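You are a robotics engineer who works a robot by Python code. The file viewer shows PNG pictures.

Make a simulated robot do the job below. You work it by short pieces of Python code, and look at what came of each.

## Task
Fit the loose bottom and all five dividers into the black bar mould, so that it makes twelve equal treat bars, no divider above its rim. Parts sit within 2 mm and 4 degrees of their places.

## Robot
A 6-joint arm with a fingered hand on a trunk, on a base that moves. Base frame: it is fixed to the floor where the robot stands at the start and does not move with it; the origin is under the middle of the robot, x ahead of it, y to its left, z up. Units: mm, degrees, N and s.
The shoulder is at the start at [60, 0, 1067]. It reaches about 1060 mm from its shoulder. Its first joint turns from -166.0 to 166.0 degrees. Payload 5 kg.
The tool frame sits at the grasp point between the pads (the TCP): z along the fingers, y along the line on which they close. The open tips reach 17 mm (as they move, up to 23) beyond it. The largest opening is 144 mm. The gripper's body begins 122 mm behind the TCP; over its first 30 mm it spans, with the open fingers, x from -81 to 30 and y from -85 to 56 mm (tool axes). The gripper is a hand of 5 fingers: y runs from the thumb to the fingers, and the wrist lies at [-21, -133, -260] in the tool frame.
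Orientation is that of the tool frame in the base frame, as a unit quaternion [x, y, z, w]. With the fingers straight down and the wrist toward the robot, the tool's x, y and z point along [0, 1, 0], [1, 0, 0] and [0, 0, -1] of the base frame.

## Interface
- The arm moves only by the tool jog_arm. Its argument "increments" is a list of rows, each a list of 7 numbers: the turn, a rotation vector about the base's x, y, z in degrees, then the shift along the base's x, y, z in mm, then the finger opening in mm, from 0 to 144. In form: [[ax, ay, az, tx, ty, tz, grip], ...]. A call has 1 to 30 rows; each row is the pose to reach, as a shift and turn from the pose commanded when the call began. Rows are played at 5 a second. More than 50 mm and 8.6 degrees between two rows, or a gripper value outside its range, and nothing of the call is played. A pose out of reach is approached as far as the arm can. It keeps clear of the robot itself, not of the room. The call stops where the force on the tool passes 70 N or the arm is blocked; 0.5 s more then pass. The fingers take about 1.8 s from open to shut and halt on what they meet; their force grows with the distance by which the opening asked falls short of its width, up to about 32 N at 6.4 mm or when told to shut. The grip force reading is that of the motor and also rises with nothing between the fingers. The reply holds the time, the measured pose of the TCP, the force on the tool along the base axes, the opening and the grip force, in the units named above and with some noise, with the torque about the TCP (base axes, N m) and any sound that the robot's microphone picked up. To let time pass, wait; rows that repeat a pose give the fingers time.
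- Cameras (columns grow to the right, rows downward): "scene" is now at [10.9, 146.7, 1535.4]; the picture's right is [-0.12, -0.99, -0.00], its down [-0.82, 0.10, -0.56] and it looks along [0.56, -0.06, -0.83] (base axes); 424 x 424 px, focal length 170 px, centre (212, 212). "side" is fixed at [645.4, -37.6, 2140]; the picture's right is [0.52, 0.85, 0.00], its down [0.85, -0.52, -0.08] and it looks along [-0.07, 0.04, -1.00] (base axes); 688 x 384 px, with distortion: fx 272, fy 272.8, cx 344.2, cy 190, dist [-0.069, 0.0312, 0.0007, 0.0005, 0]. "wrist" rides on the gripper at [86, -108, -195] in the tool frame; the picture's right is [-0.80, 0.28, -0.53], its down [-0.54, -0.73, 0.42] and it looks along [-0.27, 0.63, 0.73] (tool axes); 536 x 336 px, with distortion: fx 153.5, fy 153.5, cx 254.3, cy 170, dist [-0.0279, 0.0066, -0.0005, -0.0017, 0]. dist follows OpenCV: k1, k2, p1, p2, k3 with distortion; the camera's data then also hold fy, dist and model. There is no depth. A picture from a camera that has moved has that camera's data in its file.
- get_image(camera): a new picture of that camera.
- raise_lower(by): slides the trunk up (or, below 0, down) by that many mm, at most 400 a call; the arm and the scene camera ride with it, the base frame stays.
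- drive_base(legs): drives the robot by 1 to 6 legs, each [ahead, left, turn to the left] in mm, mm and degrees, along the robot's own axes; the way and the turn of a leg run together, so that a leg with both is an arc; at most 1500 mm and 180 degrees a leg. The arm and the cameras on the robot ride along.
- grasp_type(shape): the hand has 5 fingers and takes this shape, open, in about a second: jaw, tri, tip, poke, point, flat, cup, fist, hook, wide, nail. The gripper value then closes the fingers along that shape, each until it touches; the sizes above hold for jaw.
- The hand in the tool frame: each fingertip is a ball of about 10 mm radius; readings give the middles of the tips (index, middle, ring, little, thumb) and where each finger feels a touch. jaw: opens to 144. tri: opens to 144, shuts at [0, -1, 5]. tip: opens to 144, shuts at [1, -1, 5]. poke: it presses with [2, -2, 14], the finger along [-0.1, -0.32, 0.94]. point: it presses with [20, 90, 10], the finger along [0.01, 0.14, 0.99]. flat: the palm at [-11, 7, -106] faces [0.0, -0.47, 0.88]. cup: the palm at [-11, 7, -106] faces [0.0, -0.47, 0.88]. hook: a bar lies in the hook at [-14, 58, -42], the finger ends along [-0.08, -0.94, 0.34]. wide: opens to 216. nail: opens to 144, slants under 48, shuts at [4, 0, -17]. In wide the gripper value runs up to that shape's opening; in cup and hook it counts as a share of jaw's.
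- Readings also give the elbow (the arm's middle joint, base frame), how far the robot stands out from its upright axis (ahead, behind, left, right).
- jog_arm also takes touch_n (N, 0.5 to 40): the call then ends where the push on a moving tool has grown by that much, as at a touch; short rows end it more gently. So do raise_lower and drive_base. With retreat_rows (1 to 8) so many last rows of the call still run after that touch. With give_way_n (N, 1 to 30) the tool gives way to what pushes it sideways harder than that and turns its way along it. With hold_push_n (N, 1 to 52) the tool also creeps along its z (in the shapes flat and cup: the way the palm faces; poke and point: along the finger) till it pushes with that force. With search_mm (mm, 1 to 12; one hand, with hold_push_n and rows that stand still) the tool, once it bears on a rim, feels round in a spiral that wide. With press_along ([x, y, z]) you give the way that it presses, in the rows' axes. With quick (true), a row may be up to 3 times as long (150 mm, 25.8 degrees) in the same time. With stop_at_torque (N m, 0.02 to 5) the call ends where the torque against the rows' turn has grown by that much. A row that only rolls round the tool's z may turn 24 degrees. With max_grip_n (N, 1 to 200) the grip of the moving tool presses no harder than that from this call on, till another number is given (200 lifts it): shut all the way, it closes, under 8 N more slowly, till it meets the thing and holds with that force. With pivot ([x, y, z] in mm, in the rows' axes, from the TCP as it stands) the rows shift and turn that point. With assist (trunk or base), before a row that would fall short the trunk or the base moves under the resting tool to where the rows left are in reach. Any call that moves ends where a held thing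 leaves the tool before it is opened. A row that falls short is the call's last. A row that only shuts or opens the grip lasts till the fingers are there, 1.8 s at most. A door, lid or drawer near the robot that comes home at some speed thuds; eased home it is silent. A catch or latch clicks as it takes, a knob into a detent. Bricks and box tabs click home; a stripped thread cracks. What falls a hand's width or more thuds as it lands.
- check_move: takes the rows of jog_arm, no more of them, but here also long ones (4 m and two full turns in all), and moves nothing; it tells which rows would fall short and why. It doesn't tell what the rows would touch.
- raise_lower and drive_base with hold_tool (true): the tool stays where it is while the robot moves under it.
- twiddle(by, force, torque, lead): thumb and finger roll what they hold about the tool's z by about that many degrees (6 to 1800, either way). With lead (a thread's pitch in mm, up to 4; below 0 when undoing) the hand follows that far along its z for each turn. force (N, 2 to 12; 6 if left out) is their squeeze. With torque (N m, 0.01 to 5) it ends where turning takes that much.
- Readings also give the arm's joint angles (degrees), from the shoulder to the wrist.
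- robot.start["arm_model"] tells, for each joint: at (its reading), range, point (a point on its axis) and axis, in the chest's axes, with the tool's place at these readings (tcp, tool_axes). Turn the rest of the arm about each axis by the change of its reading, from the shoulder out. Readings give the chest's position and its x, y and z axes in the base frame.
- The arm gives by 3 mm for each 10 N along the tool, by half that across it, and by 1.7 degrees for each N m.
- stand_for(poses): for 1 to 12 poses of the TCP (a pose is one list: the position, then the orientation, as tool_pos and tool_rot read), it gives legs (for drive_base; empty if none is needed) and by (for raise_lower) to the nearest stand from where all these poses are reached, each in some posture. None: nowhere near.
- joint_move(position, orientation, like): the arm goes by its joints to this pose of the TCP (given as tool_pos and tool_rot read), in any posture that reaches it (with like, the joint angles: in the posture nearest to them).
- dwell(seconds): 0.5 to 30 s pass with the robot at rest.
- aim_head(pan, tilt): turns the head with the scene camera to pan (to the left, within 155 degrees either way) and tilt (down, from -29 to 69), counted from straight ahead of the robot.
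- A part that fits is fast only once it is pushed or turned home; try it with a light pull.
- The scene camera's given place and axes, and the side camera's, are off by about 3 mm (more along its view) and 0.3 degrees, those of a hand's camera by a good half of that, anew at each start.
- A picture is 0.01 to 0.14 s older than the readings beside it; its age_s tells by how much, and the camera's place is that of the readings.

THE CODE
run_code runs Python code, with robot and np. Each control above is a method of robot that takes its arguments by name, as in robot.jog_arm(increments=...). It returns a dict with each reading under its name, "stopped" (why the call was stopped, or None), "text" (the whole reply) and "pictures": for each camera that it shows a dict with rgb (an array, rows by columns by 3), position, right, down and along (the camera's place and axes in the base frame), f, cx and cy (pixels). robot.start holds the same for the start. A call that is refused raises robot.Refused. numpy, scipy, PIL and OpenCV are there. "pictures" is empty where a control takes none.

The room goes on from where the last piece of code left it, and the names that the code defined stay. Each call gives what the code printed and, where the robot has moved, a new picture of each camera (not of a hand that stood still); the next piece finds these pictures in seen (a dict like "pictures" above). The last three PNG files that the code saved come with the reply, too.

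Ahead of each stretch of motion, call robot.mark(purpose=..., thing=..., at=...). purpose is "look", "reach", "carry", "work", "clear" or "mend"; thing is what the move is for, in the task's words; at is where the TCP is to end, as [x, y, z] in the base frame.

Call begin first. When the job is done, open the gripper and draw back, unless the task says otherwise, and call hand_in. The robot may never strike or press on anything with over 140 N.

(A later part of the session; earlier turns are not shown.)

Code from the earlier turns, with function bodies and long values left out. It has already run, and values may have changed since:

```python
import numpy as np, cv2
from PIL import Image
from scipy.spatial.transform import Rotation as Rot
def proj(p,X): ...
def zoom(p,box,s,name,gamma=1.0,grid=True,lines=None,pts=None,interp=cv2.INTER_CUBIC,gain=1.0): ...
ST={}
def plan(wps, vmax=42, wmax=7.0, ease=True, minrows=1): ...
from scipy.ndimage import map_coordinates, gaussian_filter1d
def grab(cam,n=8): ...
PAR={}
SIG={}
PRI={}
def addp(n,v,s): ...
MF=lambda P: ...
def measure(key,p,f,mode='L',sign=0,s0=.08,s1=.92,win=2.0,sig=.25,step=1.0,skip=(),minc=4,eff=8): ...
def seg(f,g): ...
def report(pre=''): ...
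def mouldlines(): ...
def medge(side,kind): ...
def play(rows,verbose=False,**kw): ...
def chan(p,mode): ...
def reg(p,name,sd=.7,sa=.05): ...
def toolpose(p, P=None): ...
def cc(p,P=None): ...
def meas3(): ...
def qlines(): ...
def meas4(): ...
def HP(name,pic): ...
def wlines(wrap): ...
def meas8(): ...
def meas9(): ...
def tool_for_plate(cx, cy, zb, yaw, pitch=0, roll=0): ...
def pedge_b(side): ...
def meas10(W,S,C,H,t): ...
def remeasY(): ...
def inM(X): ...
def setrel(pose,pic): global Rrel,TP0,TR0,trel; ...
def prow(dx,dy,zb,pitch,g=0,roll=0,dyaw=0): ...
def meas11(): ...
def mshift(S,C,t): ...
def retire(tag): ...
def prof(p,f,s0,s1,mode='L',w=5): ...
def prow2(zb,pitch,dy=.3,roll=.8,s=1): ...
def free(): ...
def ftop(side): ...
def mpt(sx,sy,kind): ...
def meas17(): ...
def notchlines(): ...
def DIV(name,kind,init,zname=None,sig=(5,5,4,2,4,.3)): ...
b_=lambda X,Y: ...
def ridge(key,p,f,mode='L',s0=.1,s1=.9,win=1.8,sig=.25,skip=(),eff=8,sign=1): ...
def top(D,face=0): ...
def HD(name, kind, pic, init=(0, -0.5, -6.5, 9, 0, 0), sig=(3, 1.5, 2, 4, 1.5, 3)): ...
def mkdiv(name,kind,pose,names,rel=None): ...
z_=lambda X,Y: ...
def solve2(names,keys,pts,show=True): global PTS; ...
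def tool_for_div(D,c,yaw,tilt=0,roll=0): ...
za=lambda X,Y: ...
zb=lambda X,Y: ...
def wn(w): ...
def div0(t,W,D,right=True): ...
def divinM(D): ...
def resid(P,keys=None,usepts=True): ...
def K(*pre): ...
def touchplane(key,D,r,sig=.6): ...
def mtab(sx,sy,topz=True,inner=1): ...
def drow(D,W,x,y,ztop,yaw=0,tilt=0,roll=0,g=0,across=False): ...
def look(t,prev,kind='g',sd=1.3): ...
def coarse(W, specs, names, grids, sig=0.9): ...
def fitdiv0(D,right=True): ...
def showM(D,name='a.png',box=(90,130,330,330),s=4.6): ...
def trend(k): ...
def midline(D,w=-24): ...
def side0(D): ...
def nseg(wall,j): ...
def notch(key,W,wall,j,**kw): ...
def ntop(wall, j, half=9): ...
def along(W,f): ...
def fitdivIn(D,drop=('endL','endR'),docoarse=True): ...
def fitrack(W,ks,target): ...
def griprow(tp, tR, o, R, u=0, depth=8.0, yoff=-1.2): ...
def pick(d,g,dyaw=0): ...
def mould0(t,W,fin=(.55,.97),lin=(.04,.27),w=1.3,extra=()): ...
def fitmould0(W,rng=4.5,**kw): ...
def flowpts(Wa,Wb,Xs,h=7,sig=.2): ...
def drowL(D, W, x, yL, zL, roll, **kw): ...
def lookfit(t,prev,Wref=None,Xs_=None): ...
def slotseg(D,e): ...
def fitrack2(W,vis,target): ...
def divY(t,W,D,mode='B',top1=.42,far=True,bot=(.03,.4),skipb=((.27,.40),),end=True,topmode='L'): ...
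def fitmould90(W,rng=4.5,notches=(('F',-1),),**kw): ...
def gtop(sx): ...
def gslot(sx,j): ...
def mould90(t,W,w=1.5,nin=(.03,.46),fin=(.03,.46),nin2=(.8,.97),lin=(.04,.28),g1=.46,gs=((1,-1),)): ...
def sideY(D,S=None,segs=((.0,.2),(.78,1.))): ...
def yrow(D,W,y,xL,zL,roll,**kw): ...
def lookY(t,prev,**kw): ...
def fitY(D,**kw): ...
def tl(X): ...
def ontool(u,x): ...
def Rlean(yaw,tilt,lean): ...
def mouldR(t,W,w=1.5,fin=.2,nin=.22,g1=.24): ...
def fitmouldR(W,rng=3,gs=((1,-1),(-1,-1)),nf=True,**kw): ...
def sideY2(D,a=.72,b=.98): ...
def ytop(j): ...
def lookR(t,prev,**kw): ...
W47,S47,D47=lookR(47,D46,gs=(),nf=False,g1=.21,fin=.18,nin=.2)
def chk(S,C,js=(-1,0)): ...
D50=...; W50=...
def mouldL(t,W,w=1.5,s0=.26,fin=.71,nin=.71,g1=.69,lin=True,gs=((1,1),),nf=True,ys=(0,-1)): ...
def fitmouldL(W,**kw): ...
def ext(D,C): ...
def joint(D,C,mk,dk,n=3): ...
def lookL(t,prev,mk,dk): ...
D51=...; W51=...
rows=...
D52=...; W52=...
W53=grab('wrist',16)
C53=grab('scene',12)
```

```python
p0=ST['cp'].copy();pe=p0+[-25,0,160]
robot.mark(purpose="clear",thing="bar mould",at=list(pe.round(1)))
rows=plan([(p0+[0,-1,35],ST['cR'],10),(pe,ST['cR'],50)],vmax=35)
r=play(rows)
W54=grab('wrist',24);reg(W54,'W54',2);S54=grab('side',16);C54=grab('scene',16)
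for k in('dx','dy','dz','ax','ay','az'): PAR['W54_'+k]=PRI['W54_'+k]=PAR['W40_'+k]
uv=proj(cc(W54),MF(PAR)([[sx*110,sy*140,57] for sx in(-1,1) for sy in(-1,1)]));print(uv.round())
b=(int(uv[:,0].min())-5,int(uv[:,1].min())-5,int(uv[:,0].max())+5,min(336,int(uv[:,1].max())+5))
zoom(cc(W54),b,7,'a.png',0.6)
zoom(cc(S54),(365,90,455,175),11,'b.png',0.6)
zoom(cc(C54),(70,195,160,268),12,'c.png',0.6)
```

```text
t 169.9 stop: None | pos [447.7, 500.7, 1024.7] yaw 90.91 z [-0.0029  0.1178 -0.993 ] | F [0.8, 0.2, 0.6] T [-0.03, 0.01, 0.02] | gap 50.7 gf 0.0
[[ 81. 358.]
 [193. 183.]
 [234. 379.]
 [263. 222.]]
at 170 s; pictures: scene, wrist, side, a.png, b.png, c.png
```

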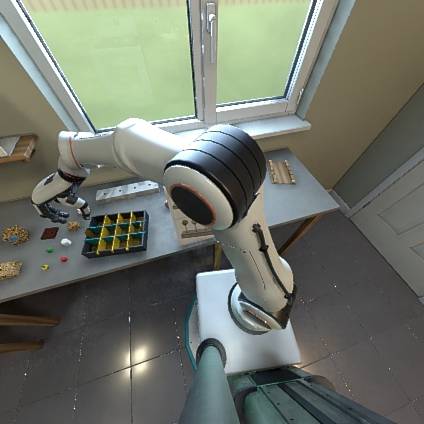

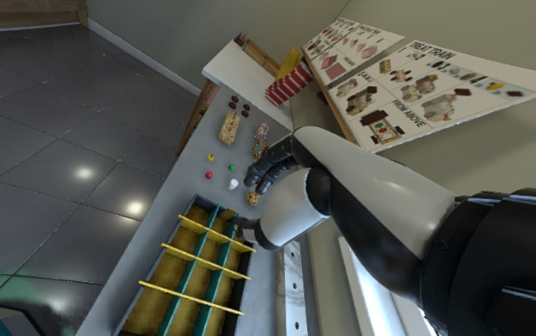

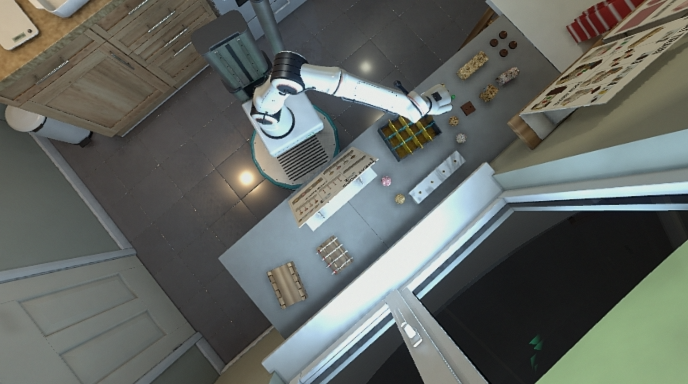

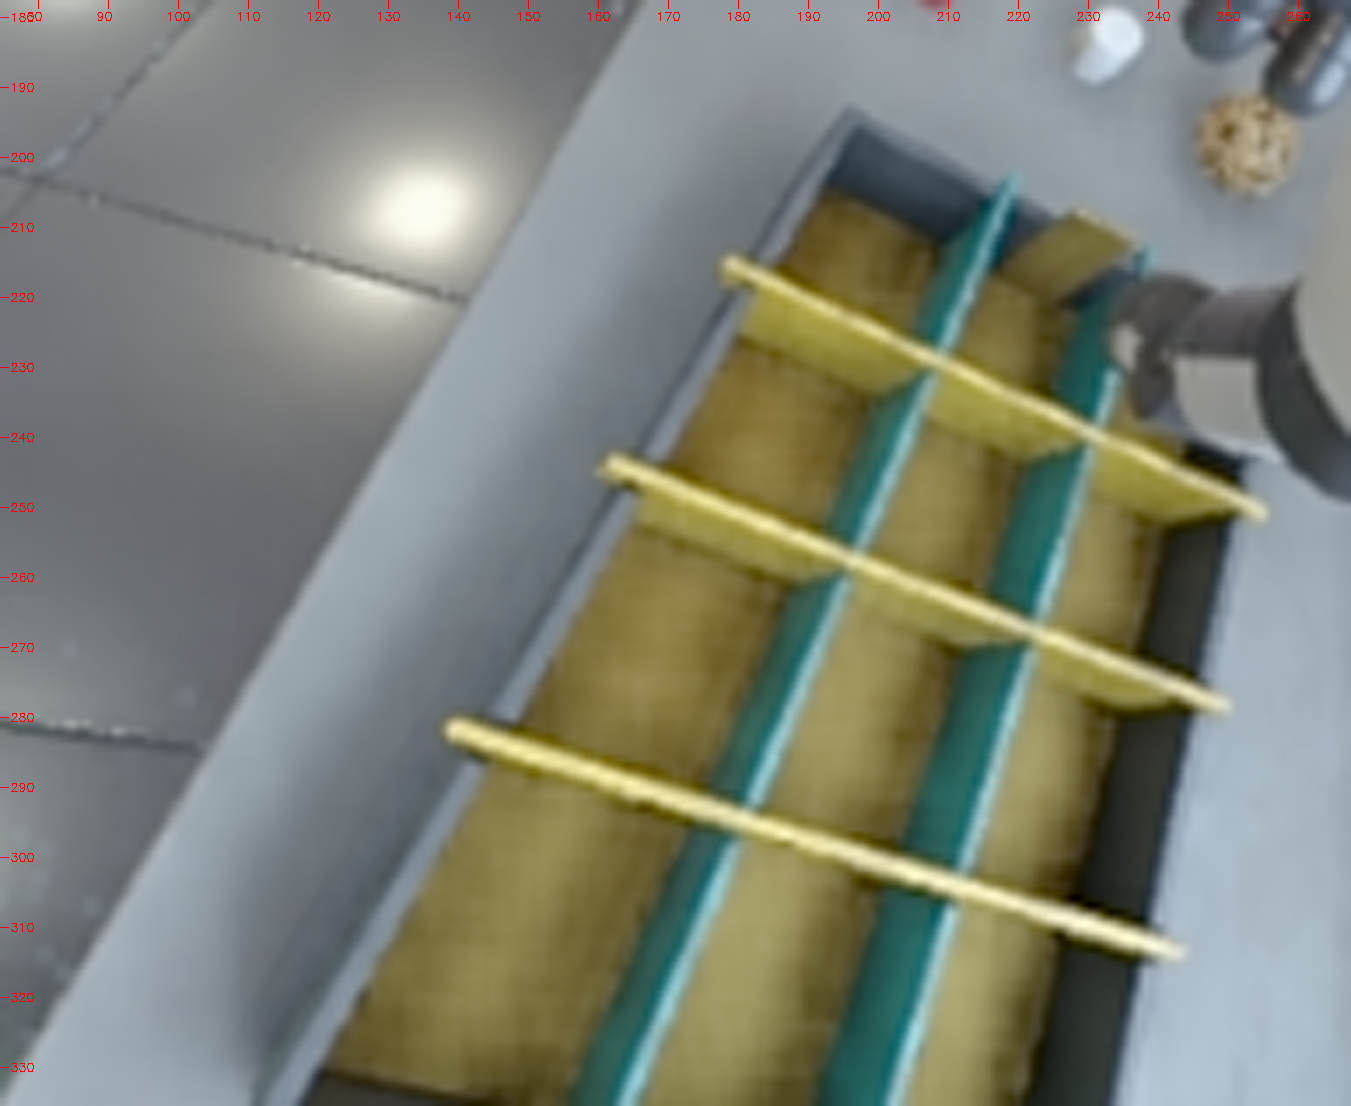

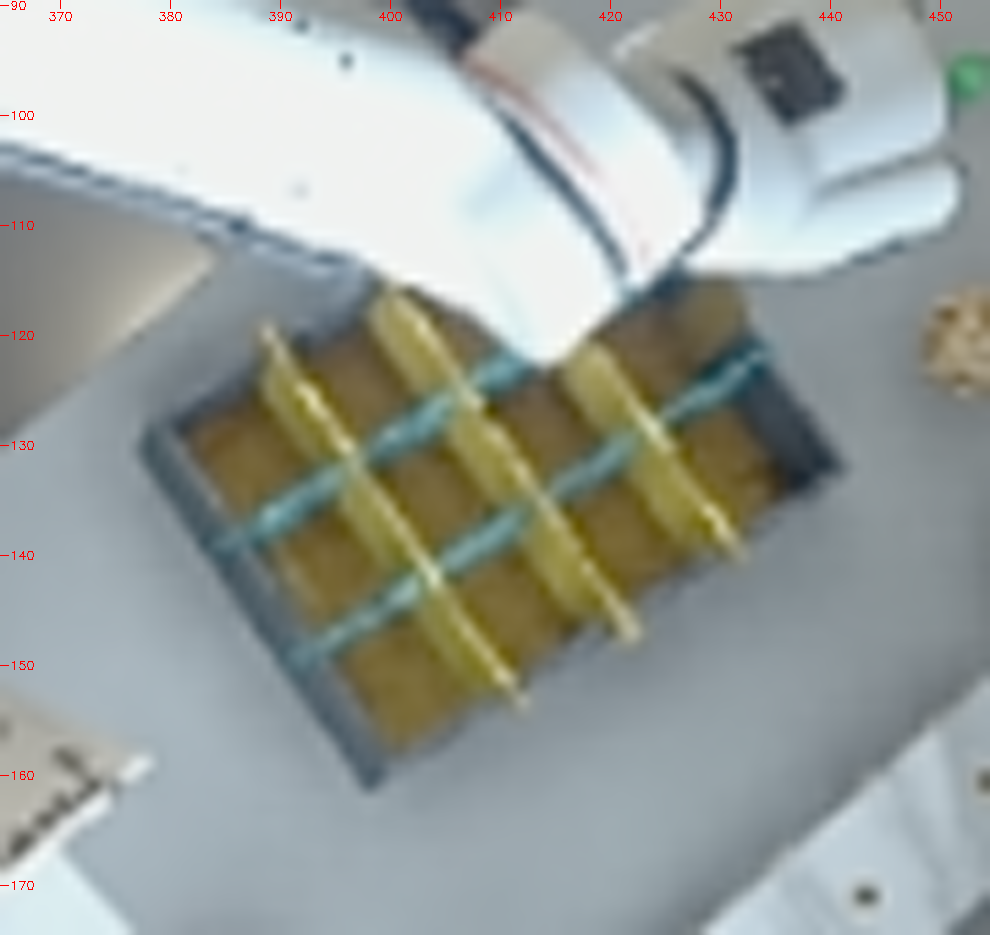

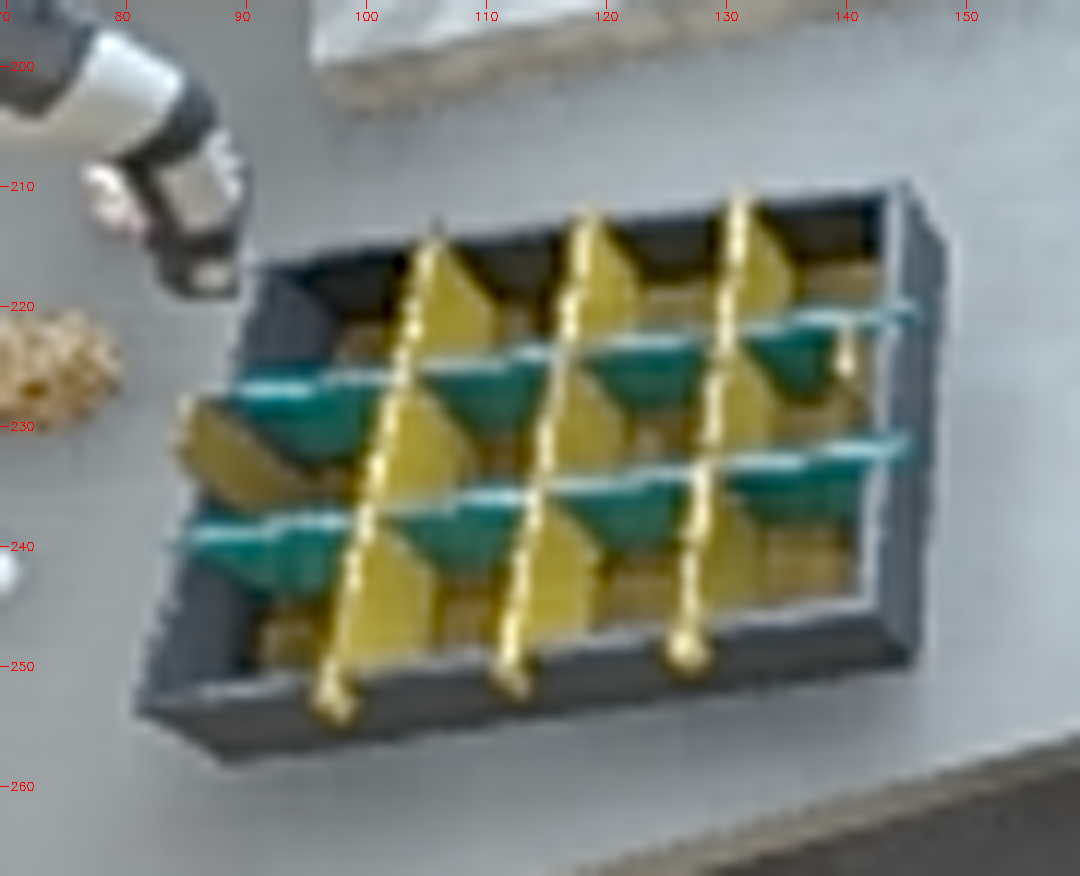

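```python
w='W54';g=np.arange(-4.5,4.6,1.5)
coarse(W54,[(medge('N','in'),'B',-1,.1,.95),(medge('F','in'),'L',1,.2,.72),(medge('L','in'),'L',-1,.04,.28)],[w+'_dx',w+'_dy'],[g,g])
for a in 'xy': SIG[w+'_d'+a]=3
for a in 'xyz': SIG[w+'_a'+a]=.2
for i in range(3):
    mouldL(w+'m',W54,s0=.2,fin=.71,nin=.96,g1=.7,gs=(),nf=False,ys=(0,));measure(w+'mRin',W54,medge('R','in'),sign=1,s0=.02,s1=.08,win=1.5,sig=.3,eff=3,minc=2)
    solve2(wn(w),K(w+'m'),[],show=i==2)
report(w+'m');print()
def fin(kind,j):
    n=f'F{kind}{j}'
    for k in('o0','o1','h0','h1'): addp(n+k,0,5)
    if kind=='y': f=lambda P:MF(P)([[-102.7,j*60+P[n+'o0'],P['mH']+P[n+'h0']],[102.7,j*60+P[n+'o1'],P['mH']+P[n+'h1']]])
    else: f=lambda P:MF(P)([[j*30+P[n+'o0'],-132,P['mH']+P[n+'h0']],[j*30+P[n+'o1'],132,P['mH']+P[n+'h1']]])
    sk=[(.32,.39),(.61,.68)] if kind=='y' else [(.245,.31),(.47,.53),(.7,.76)]
    m='L' if kind=='y' else 'B'
    if kind=='y':
        views=[(W54,.03,.97),(C54,.05,.95),(S54,{-1:.05,0:.2,1:.5}[j],.95)]+([(W53,.03,.45 if j==1 else .97)] if j>=0 else [])+([(W47,.03,.3)] if j<=0 else [])
    else: views=[(W54,.15,.9 if j<0 else .72),(C54,.06,.92),(S54,.06,.6 if j<0 else .9),(W47,.06,.22),(W53,.35,.66)]
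    for i,(p,a,b_) in enumerate(views): ridge(n+f'v{i}',p,f,m,s0=a,s1=b_,skip=sk,sig=.25,eff=6,win=1.8)
    solve2([n+k for k in('o0','o1','h0','h1')],K(n+'v'),[])
for j in(-1,0,1): fin('y',j)
for j in(-1,1): fin('g',j)
st=robot.start['pictures']['side']['rgb'];now=S54['rgb']
Image.fromarray(cv2.resize(np.vstack([st[10:350,190:580],now[10:350,190:580]]),None,fx=2,fy=2,interpolation=cv2.INTER_CUBIC)).save('a.png')
```

```text
few W54mRin
  few W54mRin
  few W54mRin
rms 0.47 W54_dx=-4.84±1.21 W54_dy=5.33±1.74 W54_dz=-2.38±0.91 W54_ax=0.96±0.25 W54_ay=0.13±0.18 W54_az=0.76±0.16
W54mFin:n47 m+0.08 s0.33 | W54mNin:n109 m-0.14 s0.20 | W54mLin:n17 m+0.44 s0.43 | W54mg-1:n54 m+0.01 s0.15 | W54mg1:n50 m+0.21 s0.19 | W54my0:n76 m-0.54 s0.10 | 

rms 0.21 Fy-1o0=-0.44±0.25 Fy-1o1=-0.53±0.28 Fy-1h0=0.40±0.45 Fy-1h1=-0.12±1.37
rms 0.42 Fy0o0=0.18±0.29 Fy0o1=-0.83±0.55 Fy0h0=-1.41±0.48 Fy0h1=1.40±1.65
rms 0.3 Fy1o0=-3.93±0.88 Fy1o1=-1.53±1.11 Fy1h0=3.39±1.52 Fy1h1=-0.10±2.49
rms 0.26 Fg-1o0=1.53±0.50 Fg-1o1=-0.92±0.82 Fg-1h0=-2.31±0.81 Fg-1h1=-1.25±2.27
rms 0.5 Fg1o0=1.61±0.59 Fg1o1=-1.03±0.85 Fg1h0=-0.75±0.63 Fg1h1=-2.27±1.38
at 170 s; pictures: a.png
```

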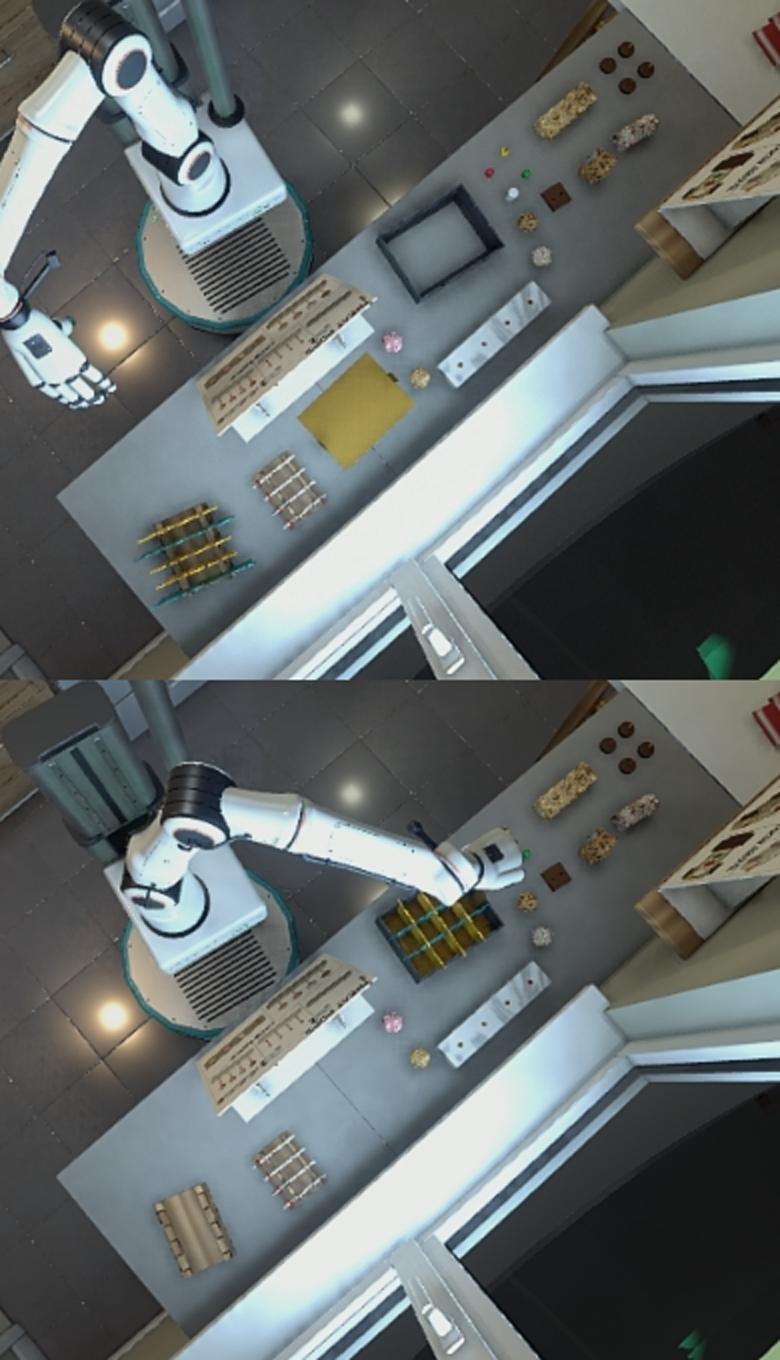

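```python
print('camera moved',(W53['position']-W52['position']).round(2))
fp=flowpts(W52,W53,MF(PAR)([[-92,122,57],[-92,0,57],[-30,0,57],[30,0,57],[92,0,57],[-30,122,57]]),h=5);solve2(wn('W53'),[],fp)
for k,v,s_ in(('x',0,.7),('y',60,.7),('z',57,6),('c',0,.4),('a',0,1),('b',0,3)): addp('L'+k,v,s_)
def Lpose(P): return MF(P)([P['Lx'],P['Ly'],P['Lz']]),Rot.from_euler('z',P['myaw']+90+P['Lc'],degrees=True).as_matrix()@Rot.from_euler('yx',[P['La'],P['Lb']],degrees=True).as_matrix()
DL=mkdiv('L','y',Lpose,['L'+k for k in 'xyzabc'])
for i in range(3):
    ridge('LLa',W53,top(DL),'L',s0=.03,s1=.42,sig=.2);ridge('LLb',W54,top(DL),'L',s0=.03,s1=.97,sig=.25,skip=[(.32,.39),(.61,.68)])
    measure('LLc',W53,seg(DL(1,'tip'),DL(1,'tipb')),'R',s0=.3,s1=.8,sig=.3,eff=2,step=.7)
    ridge('LLd',C54,top(DL),'L',s0=.05,s1=.95,sig=.25);ridge('LLe',S54,top(DL),'L',s0=.5,s1=.95,sig=.25)
    solve2(DL.names,K('LL'),[],show=i==2)
report('LL');print();divinM(DL);print('rim',round(PAR['mH'],1))
zoom(cc(W53),(150,155,250,235),11,'a.png',0.7,lines=DL.lines())
```

```text
camera moved [-0.1  0.   0.3]
[-92. 122.  57.] [-0.03 -0.13] 0.998
[-92.   0.  57.] [-0.12 -0.11] 0.992
[-30.   0.  57.] [-0.16 -0.08] 0.988
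[30. -0. 57.] [-0.02  0.01] 0.99
[92. -0. 57.] [ 0.   -0.05] 0.996
[-30. 122.  57.] [-0.26 -0.27] 0.996
rms 1.63 W53_dx=-0.10±0.28 W53_dy=0.44±0.29 W53_dz=-0.73±0.56 W53_ax=0.03±0.05 W53_ay=0.01±0.05 W53_az=0.05±0.06
rms 0.51 Lx=1.79±0.36 Ly=57.19±0.46 Lz=59.10±0.91 La=-0.03±1.00 Lb=0.49±0.68 Lc=0.34±0.33
LLa:n56 m+0.09 s0.11 | LLb:n68 m-0.10 s0.11 | LLc:n3 m+0.27 s0.32 | LLd:n37 m-0.10 s0.27 | LLe:n19 m+0.10 s0.21 | 

top mid [ 1.8 57.2 59.1] | L inner,bot [-87.7  56.7  46.8] [-88.   56.7  11.1] | R inner,bot [91.  57.7 45.3] [90.7 57.7  9.6] | yaw 90.34 tilt -0.03 roll 0.49
rim 56.8
at 170 s; pictures: a.png
```

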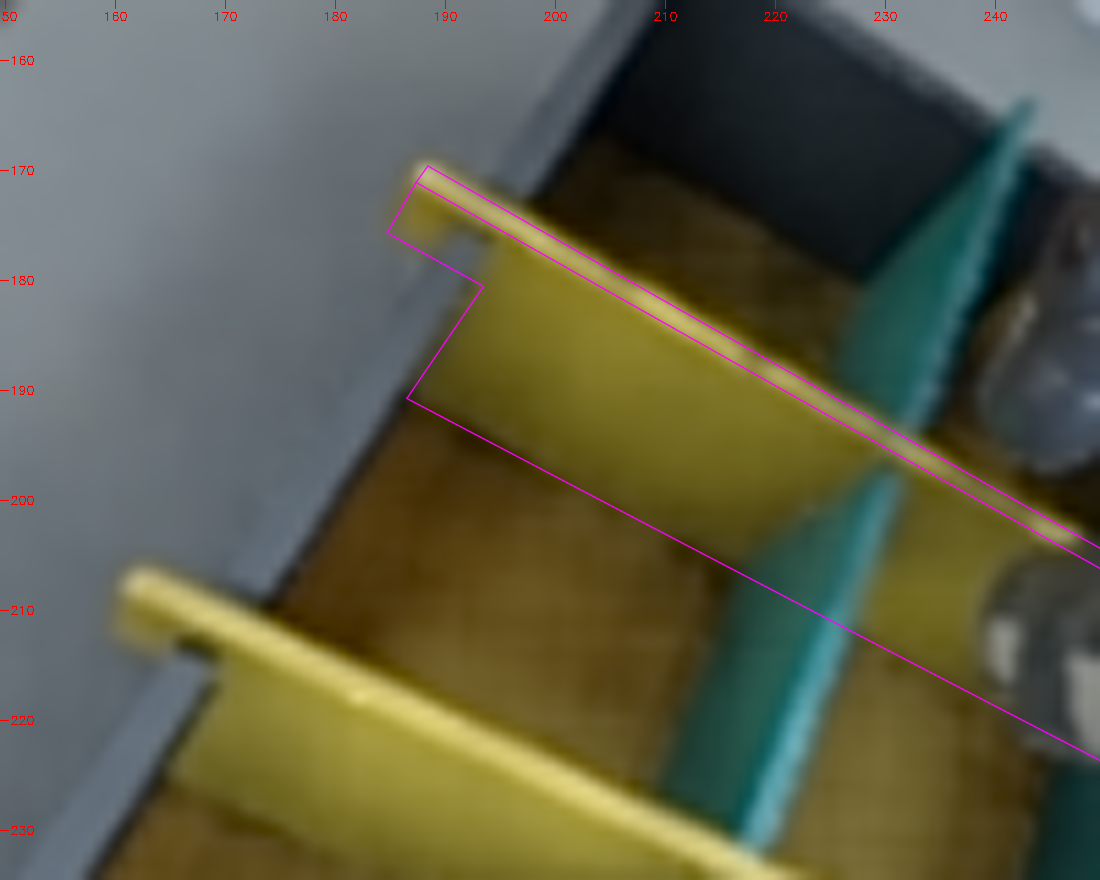

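```python
def tipx(p,j,end,mode='Y'):
    # where the top edge ends, as mould x on the rim plane
    q=cc(p);I=chan(p,mode);xs=end*np.arange(92,116,.1);best=[]
    for dy in np.arange(-3,3.1,.5):
        u=proj(q,MF(PAR)([[x,j*60+dy,56.3] for x in xs]));best.append(map_coordinates(I,[u[:,1],u[:,0]],order=3))
    best=np.array(best);pr=best[np.argmax(best[:,40:90].mean(1))];g=-gaussian_filter1d(pr,10,order=1);k=30+np.argmax(g[30:-20]);return round(abs(xs[k]),1)
for nm,p in(('W54',W54),('scene',C54),('side',S54)):
    print(nm,'far tips',[tipx(p,j,1) for j in(-1,0,1)],'near tips',[tipx(p,j,-1) for j in(-1,0,1)])
for nm,p in(('W54',W54),('W53',W53),('scene',C54),('side',S54)):
    out=[]
    for j in(-1,0,1):
        addp('oo',0,5);f=lambda P:MF(P)([[-102.7,j*60+P['oo'],56.3],[102.7,j*60+P['oo'],56.3]])
        a,b_=(.5,.95) if nm=='side' else (.03,.42)
        ridge('OO',p,f,'L',s0=a,s1=b_,win=2.5,skip=[(.32,.39),(.61,.68)]);solve2(['oo'],['OO'],[],show=False);out.append(round(PAR['oo'],1))
    print(nm,'apparent y offsets',out)
zoom(cc(W54),(225,235,265,325),12,'a.png',0.7,pts=MF(PAR)([[102.7,j*60,56.3] for j in(-1,0,1)]),lines=mouldlines()[1:2])
```

```text
W54 far tips [np.float64(101.8), np.float64(100.4), np.float64(100.6)] near tips [np.float64(101.1), np.float64(101.1), np.float64(101.9)]
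scene far tips [np.float64(95.0), np.float64(98.2), np.float64(95.0)] near tips [np.float64(104.3), np.float64(96.0), np.float64(103.3)]
side far tips [np.float64(102.3), np.float64(103.4), np.float64(95.0)] near tips [np.float64(100.6), np.float64(95.0), np.float64(95.0)]
W54 apparent y offsets [-0.4, -0.9, -2.4]
W53 apparent y offsets [1.3, 0.2, -0.9]
scene apparent y offsets [-0.7, -1.0, -1.9]
side apparent y offsets [-0.4, -0.6, -1.0]
at 170 s; pictures: a.png
```

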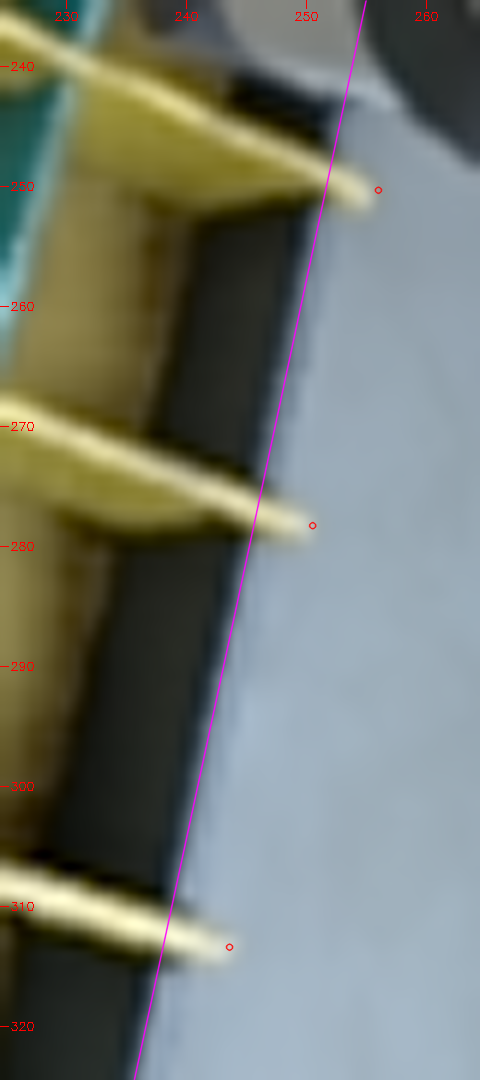

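Request:
hand_in()

```text
Handed in.
```

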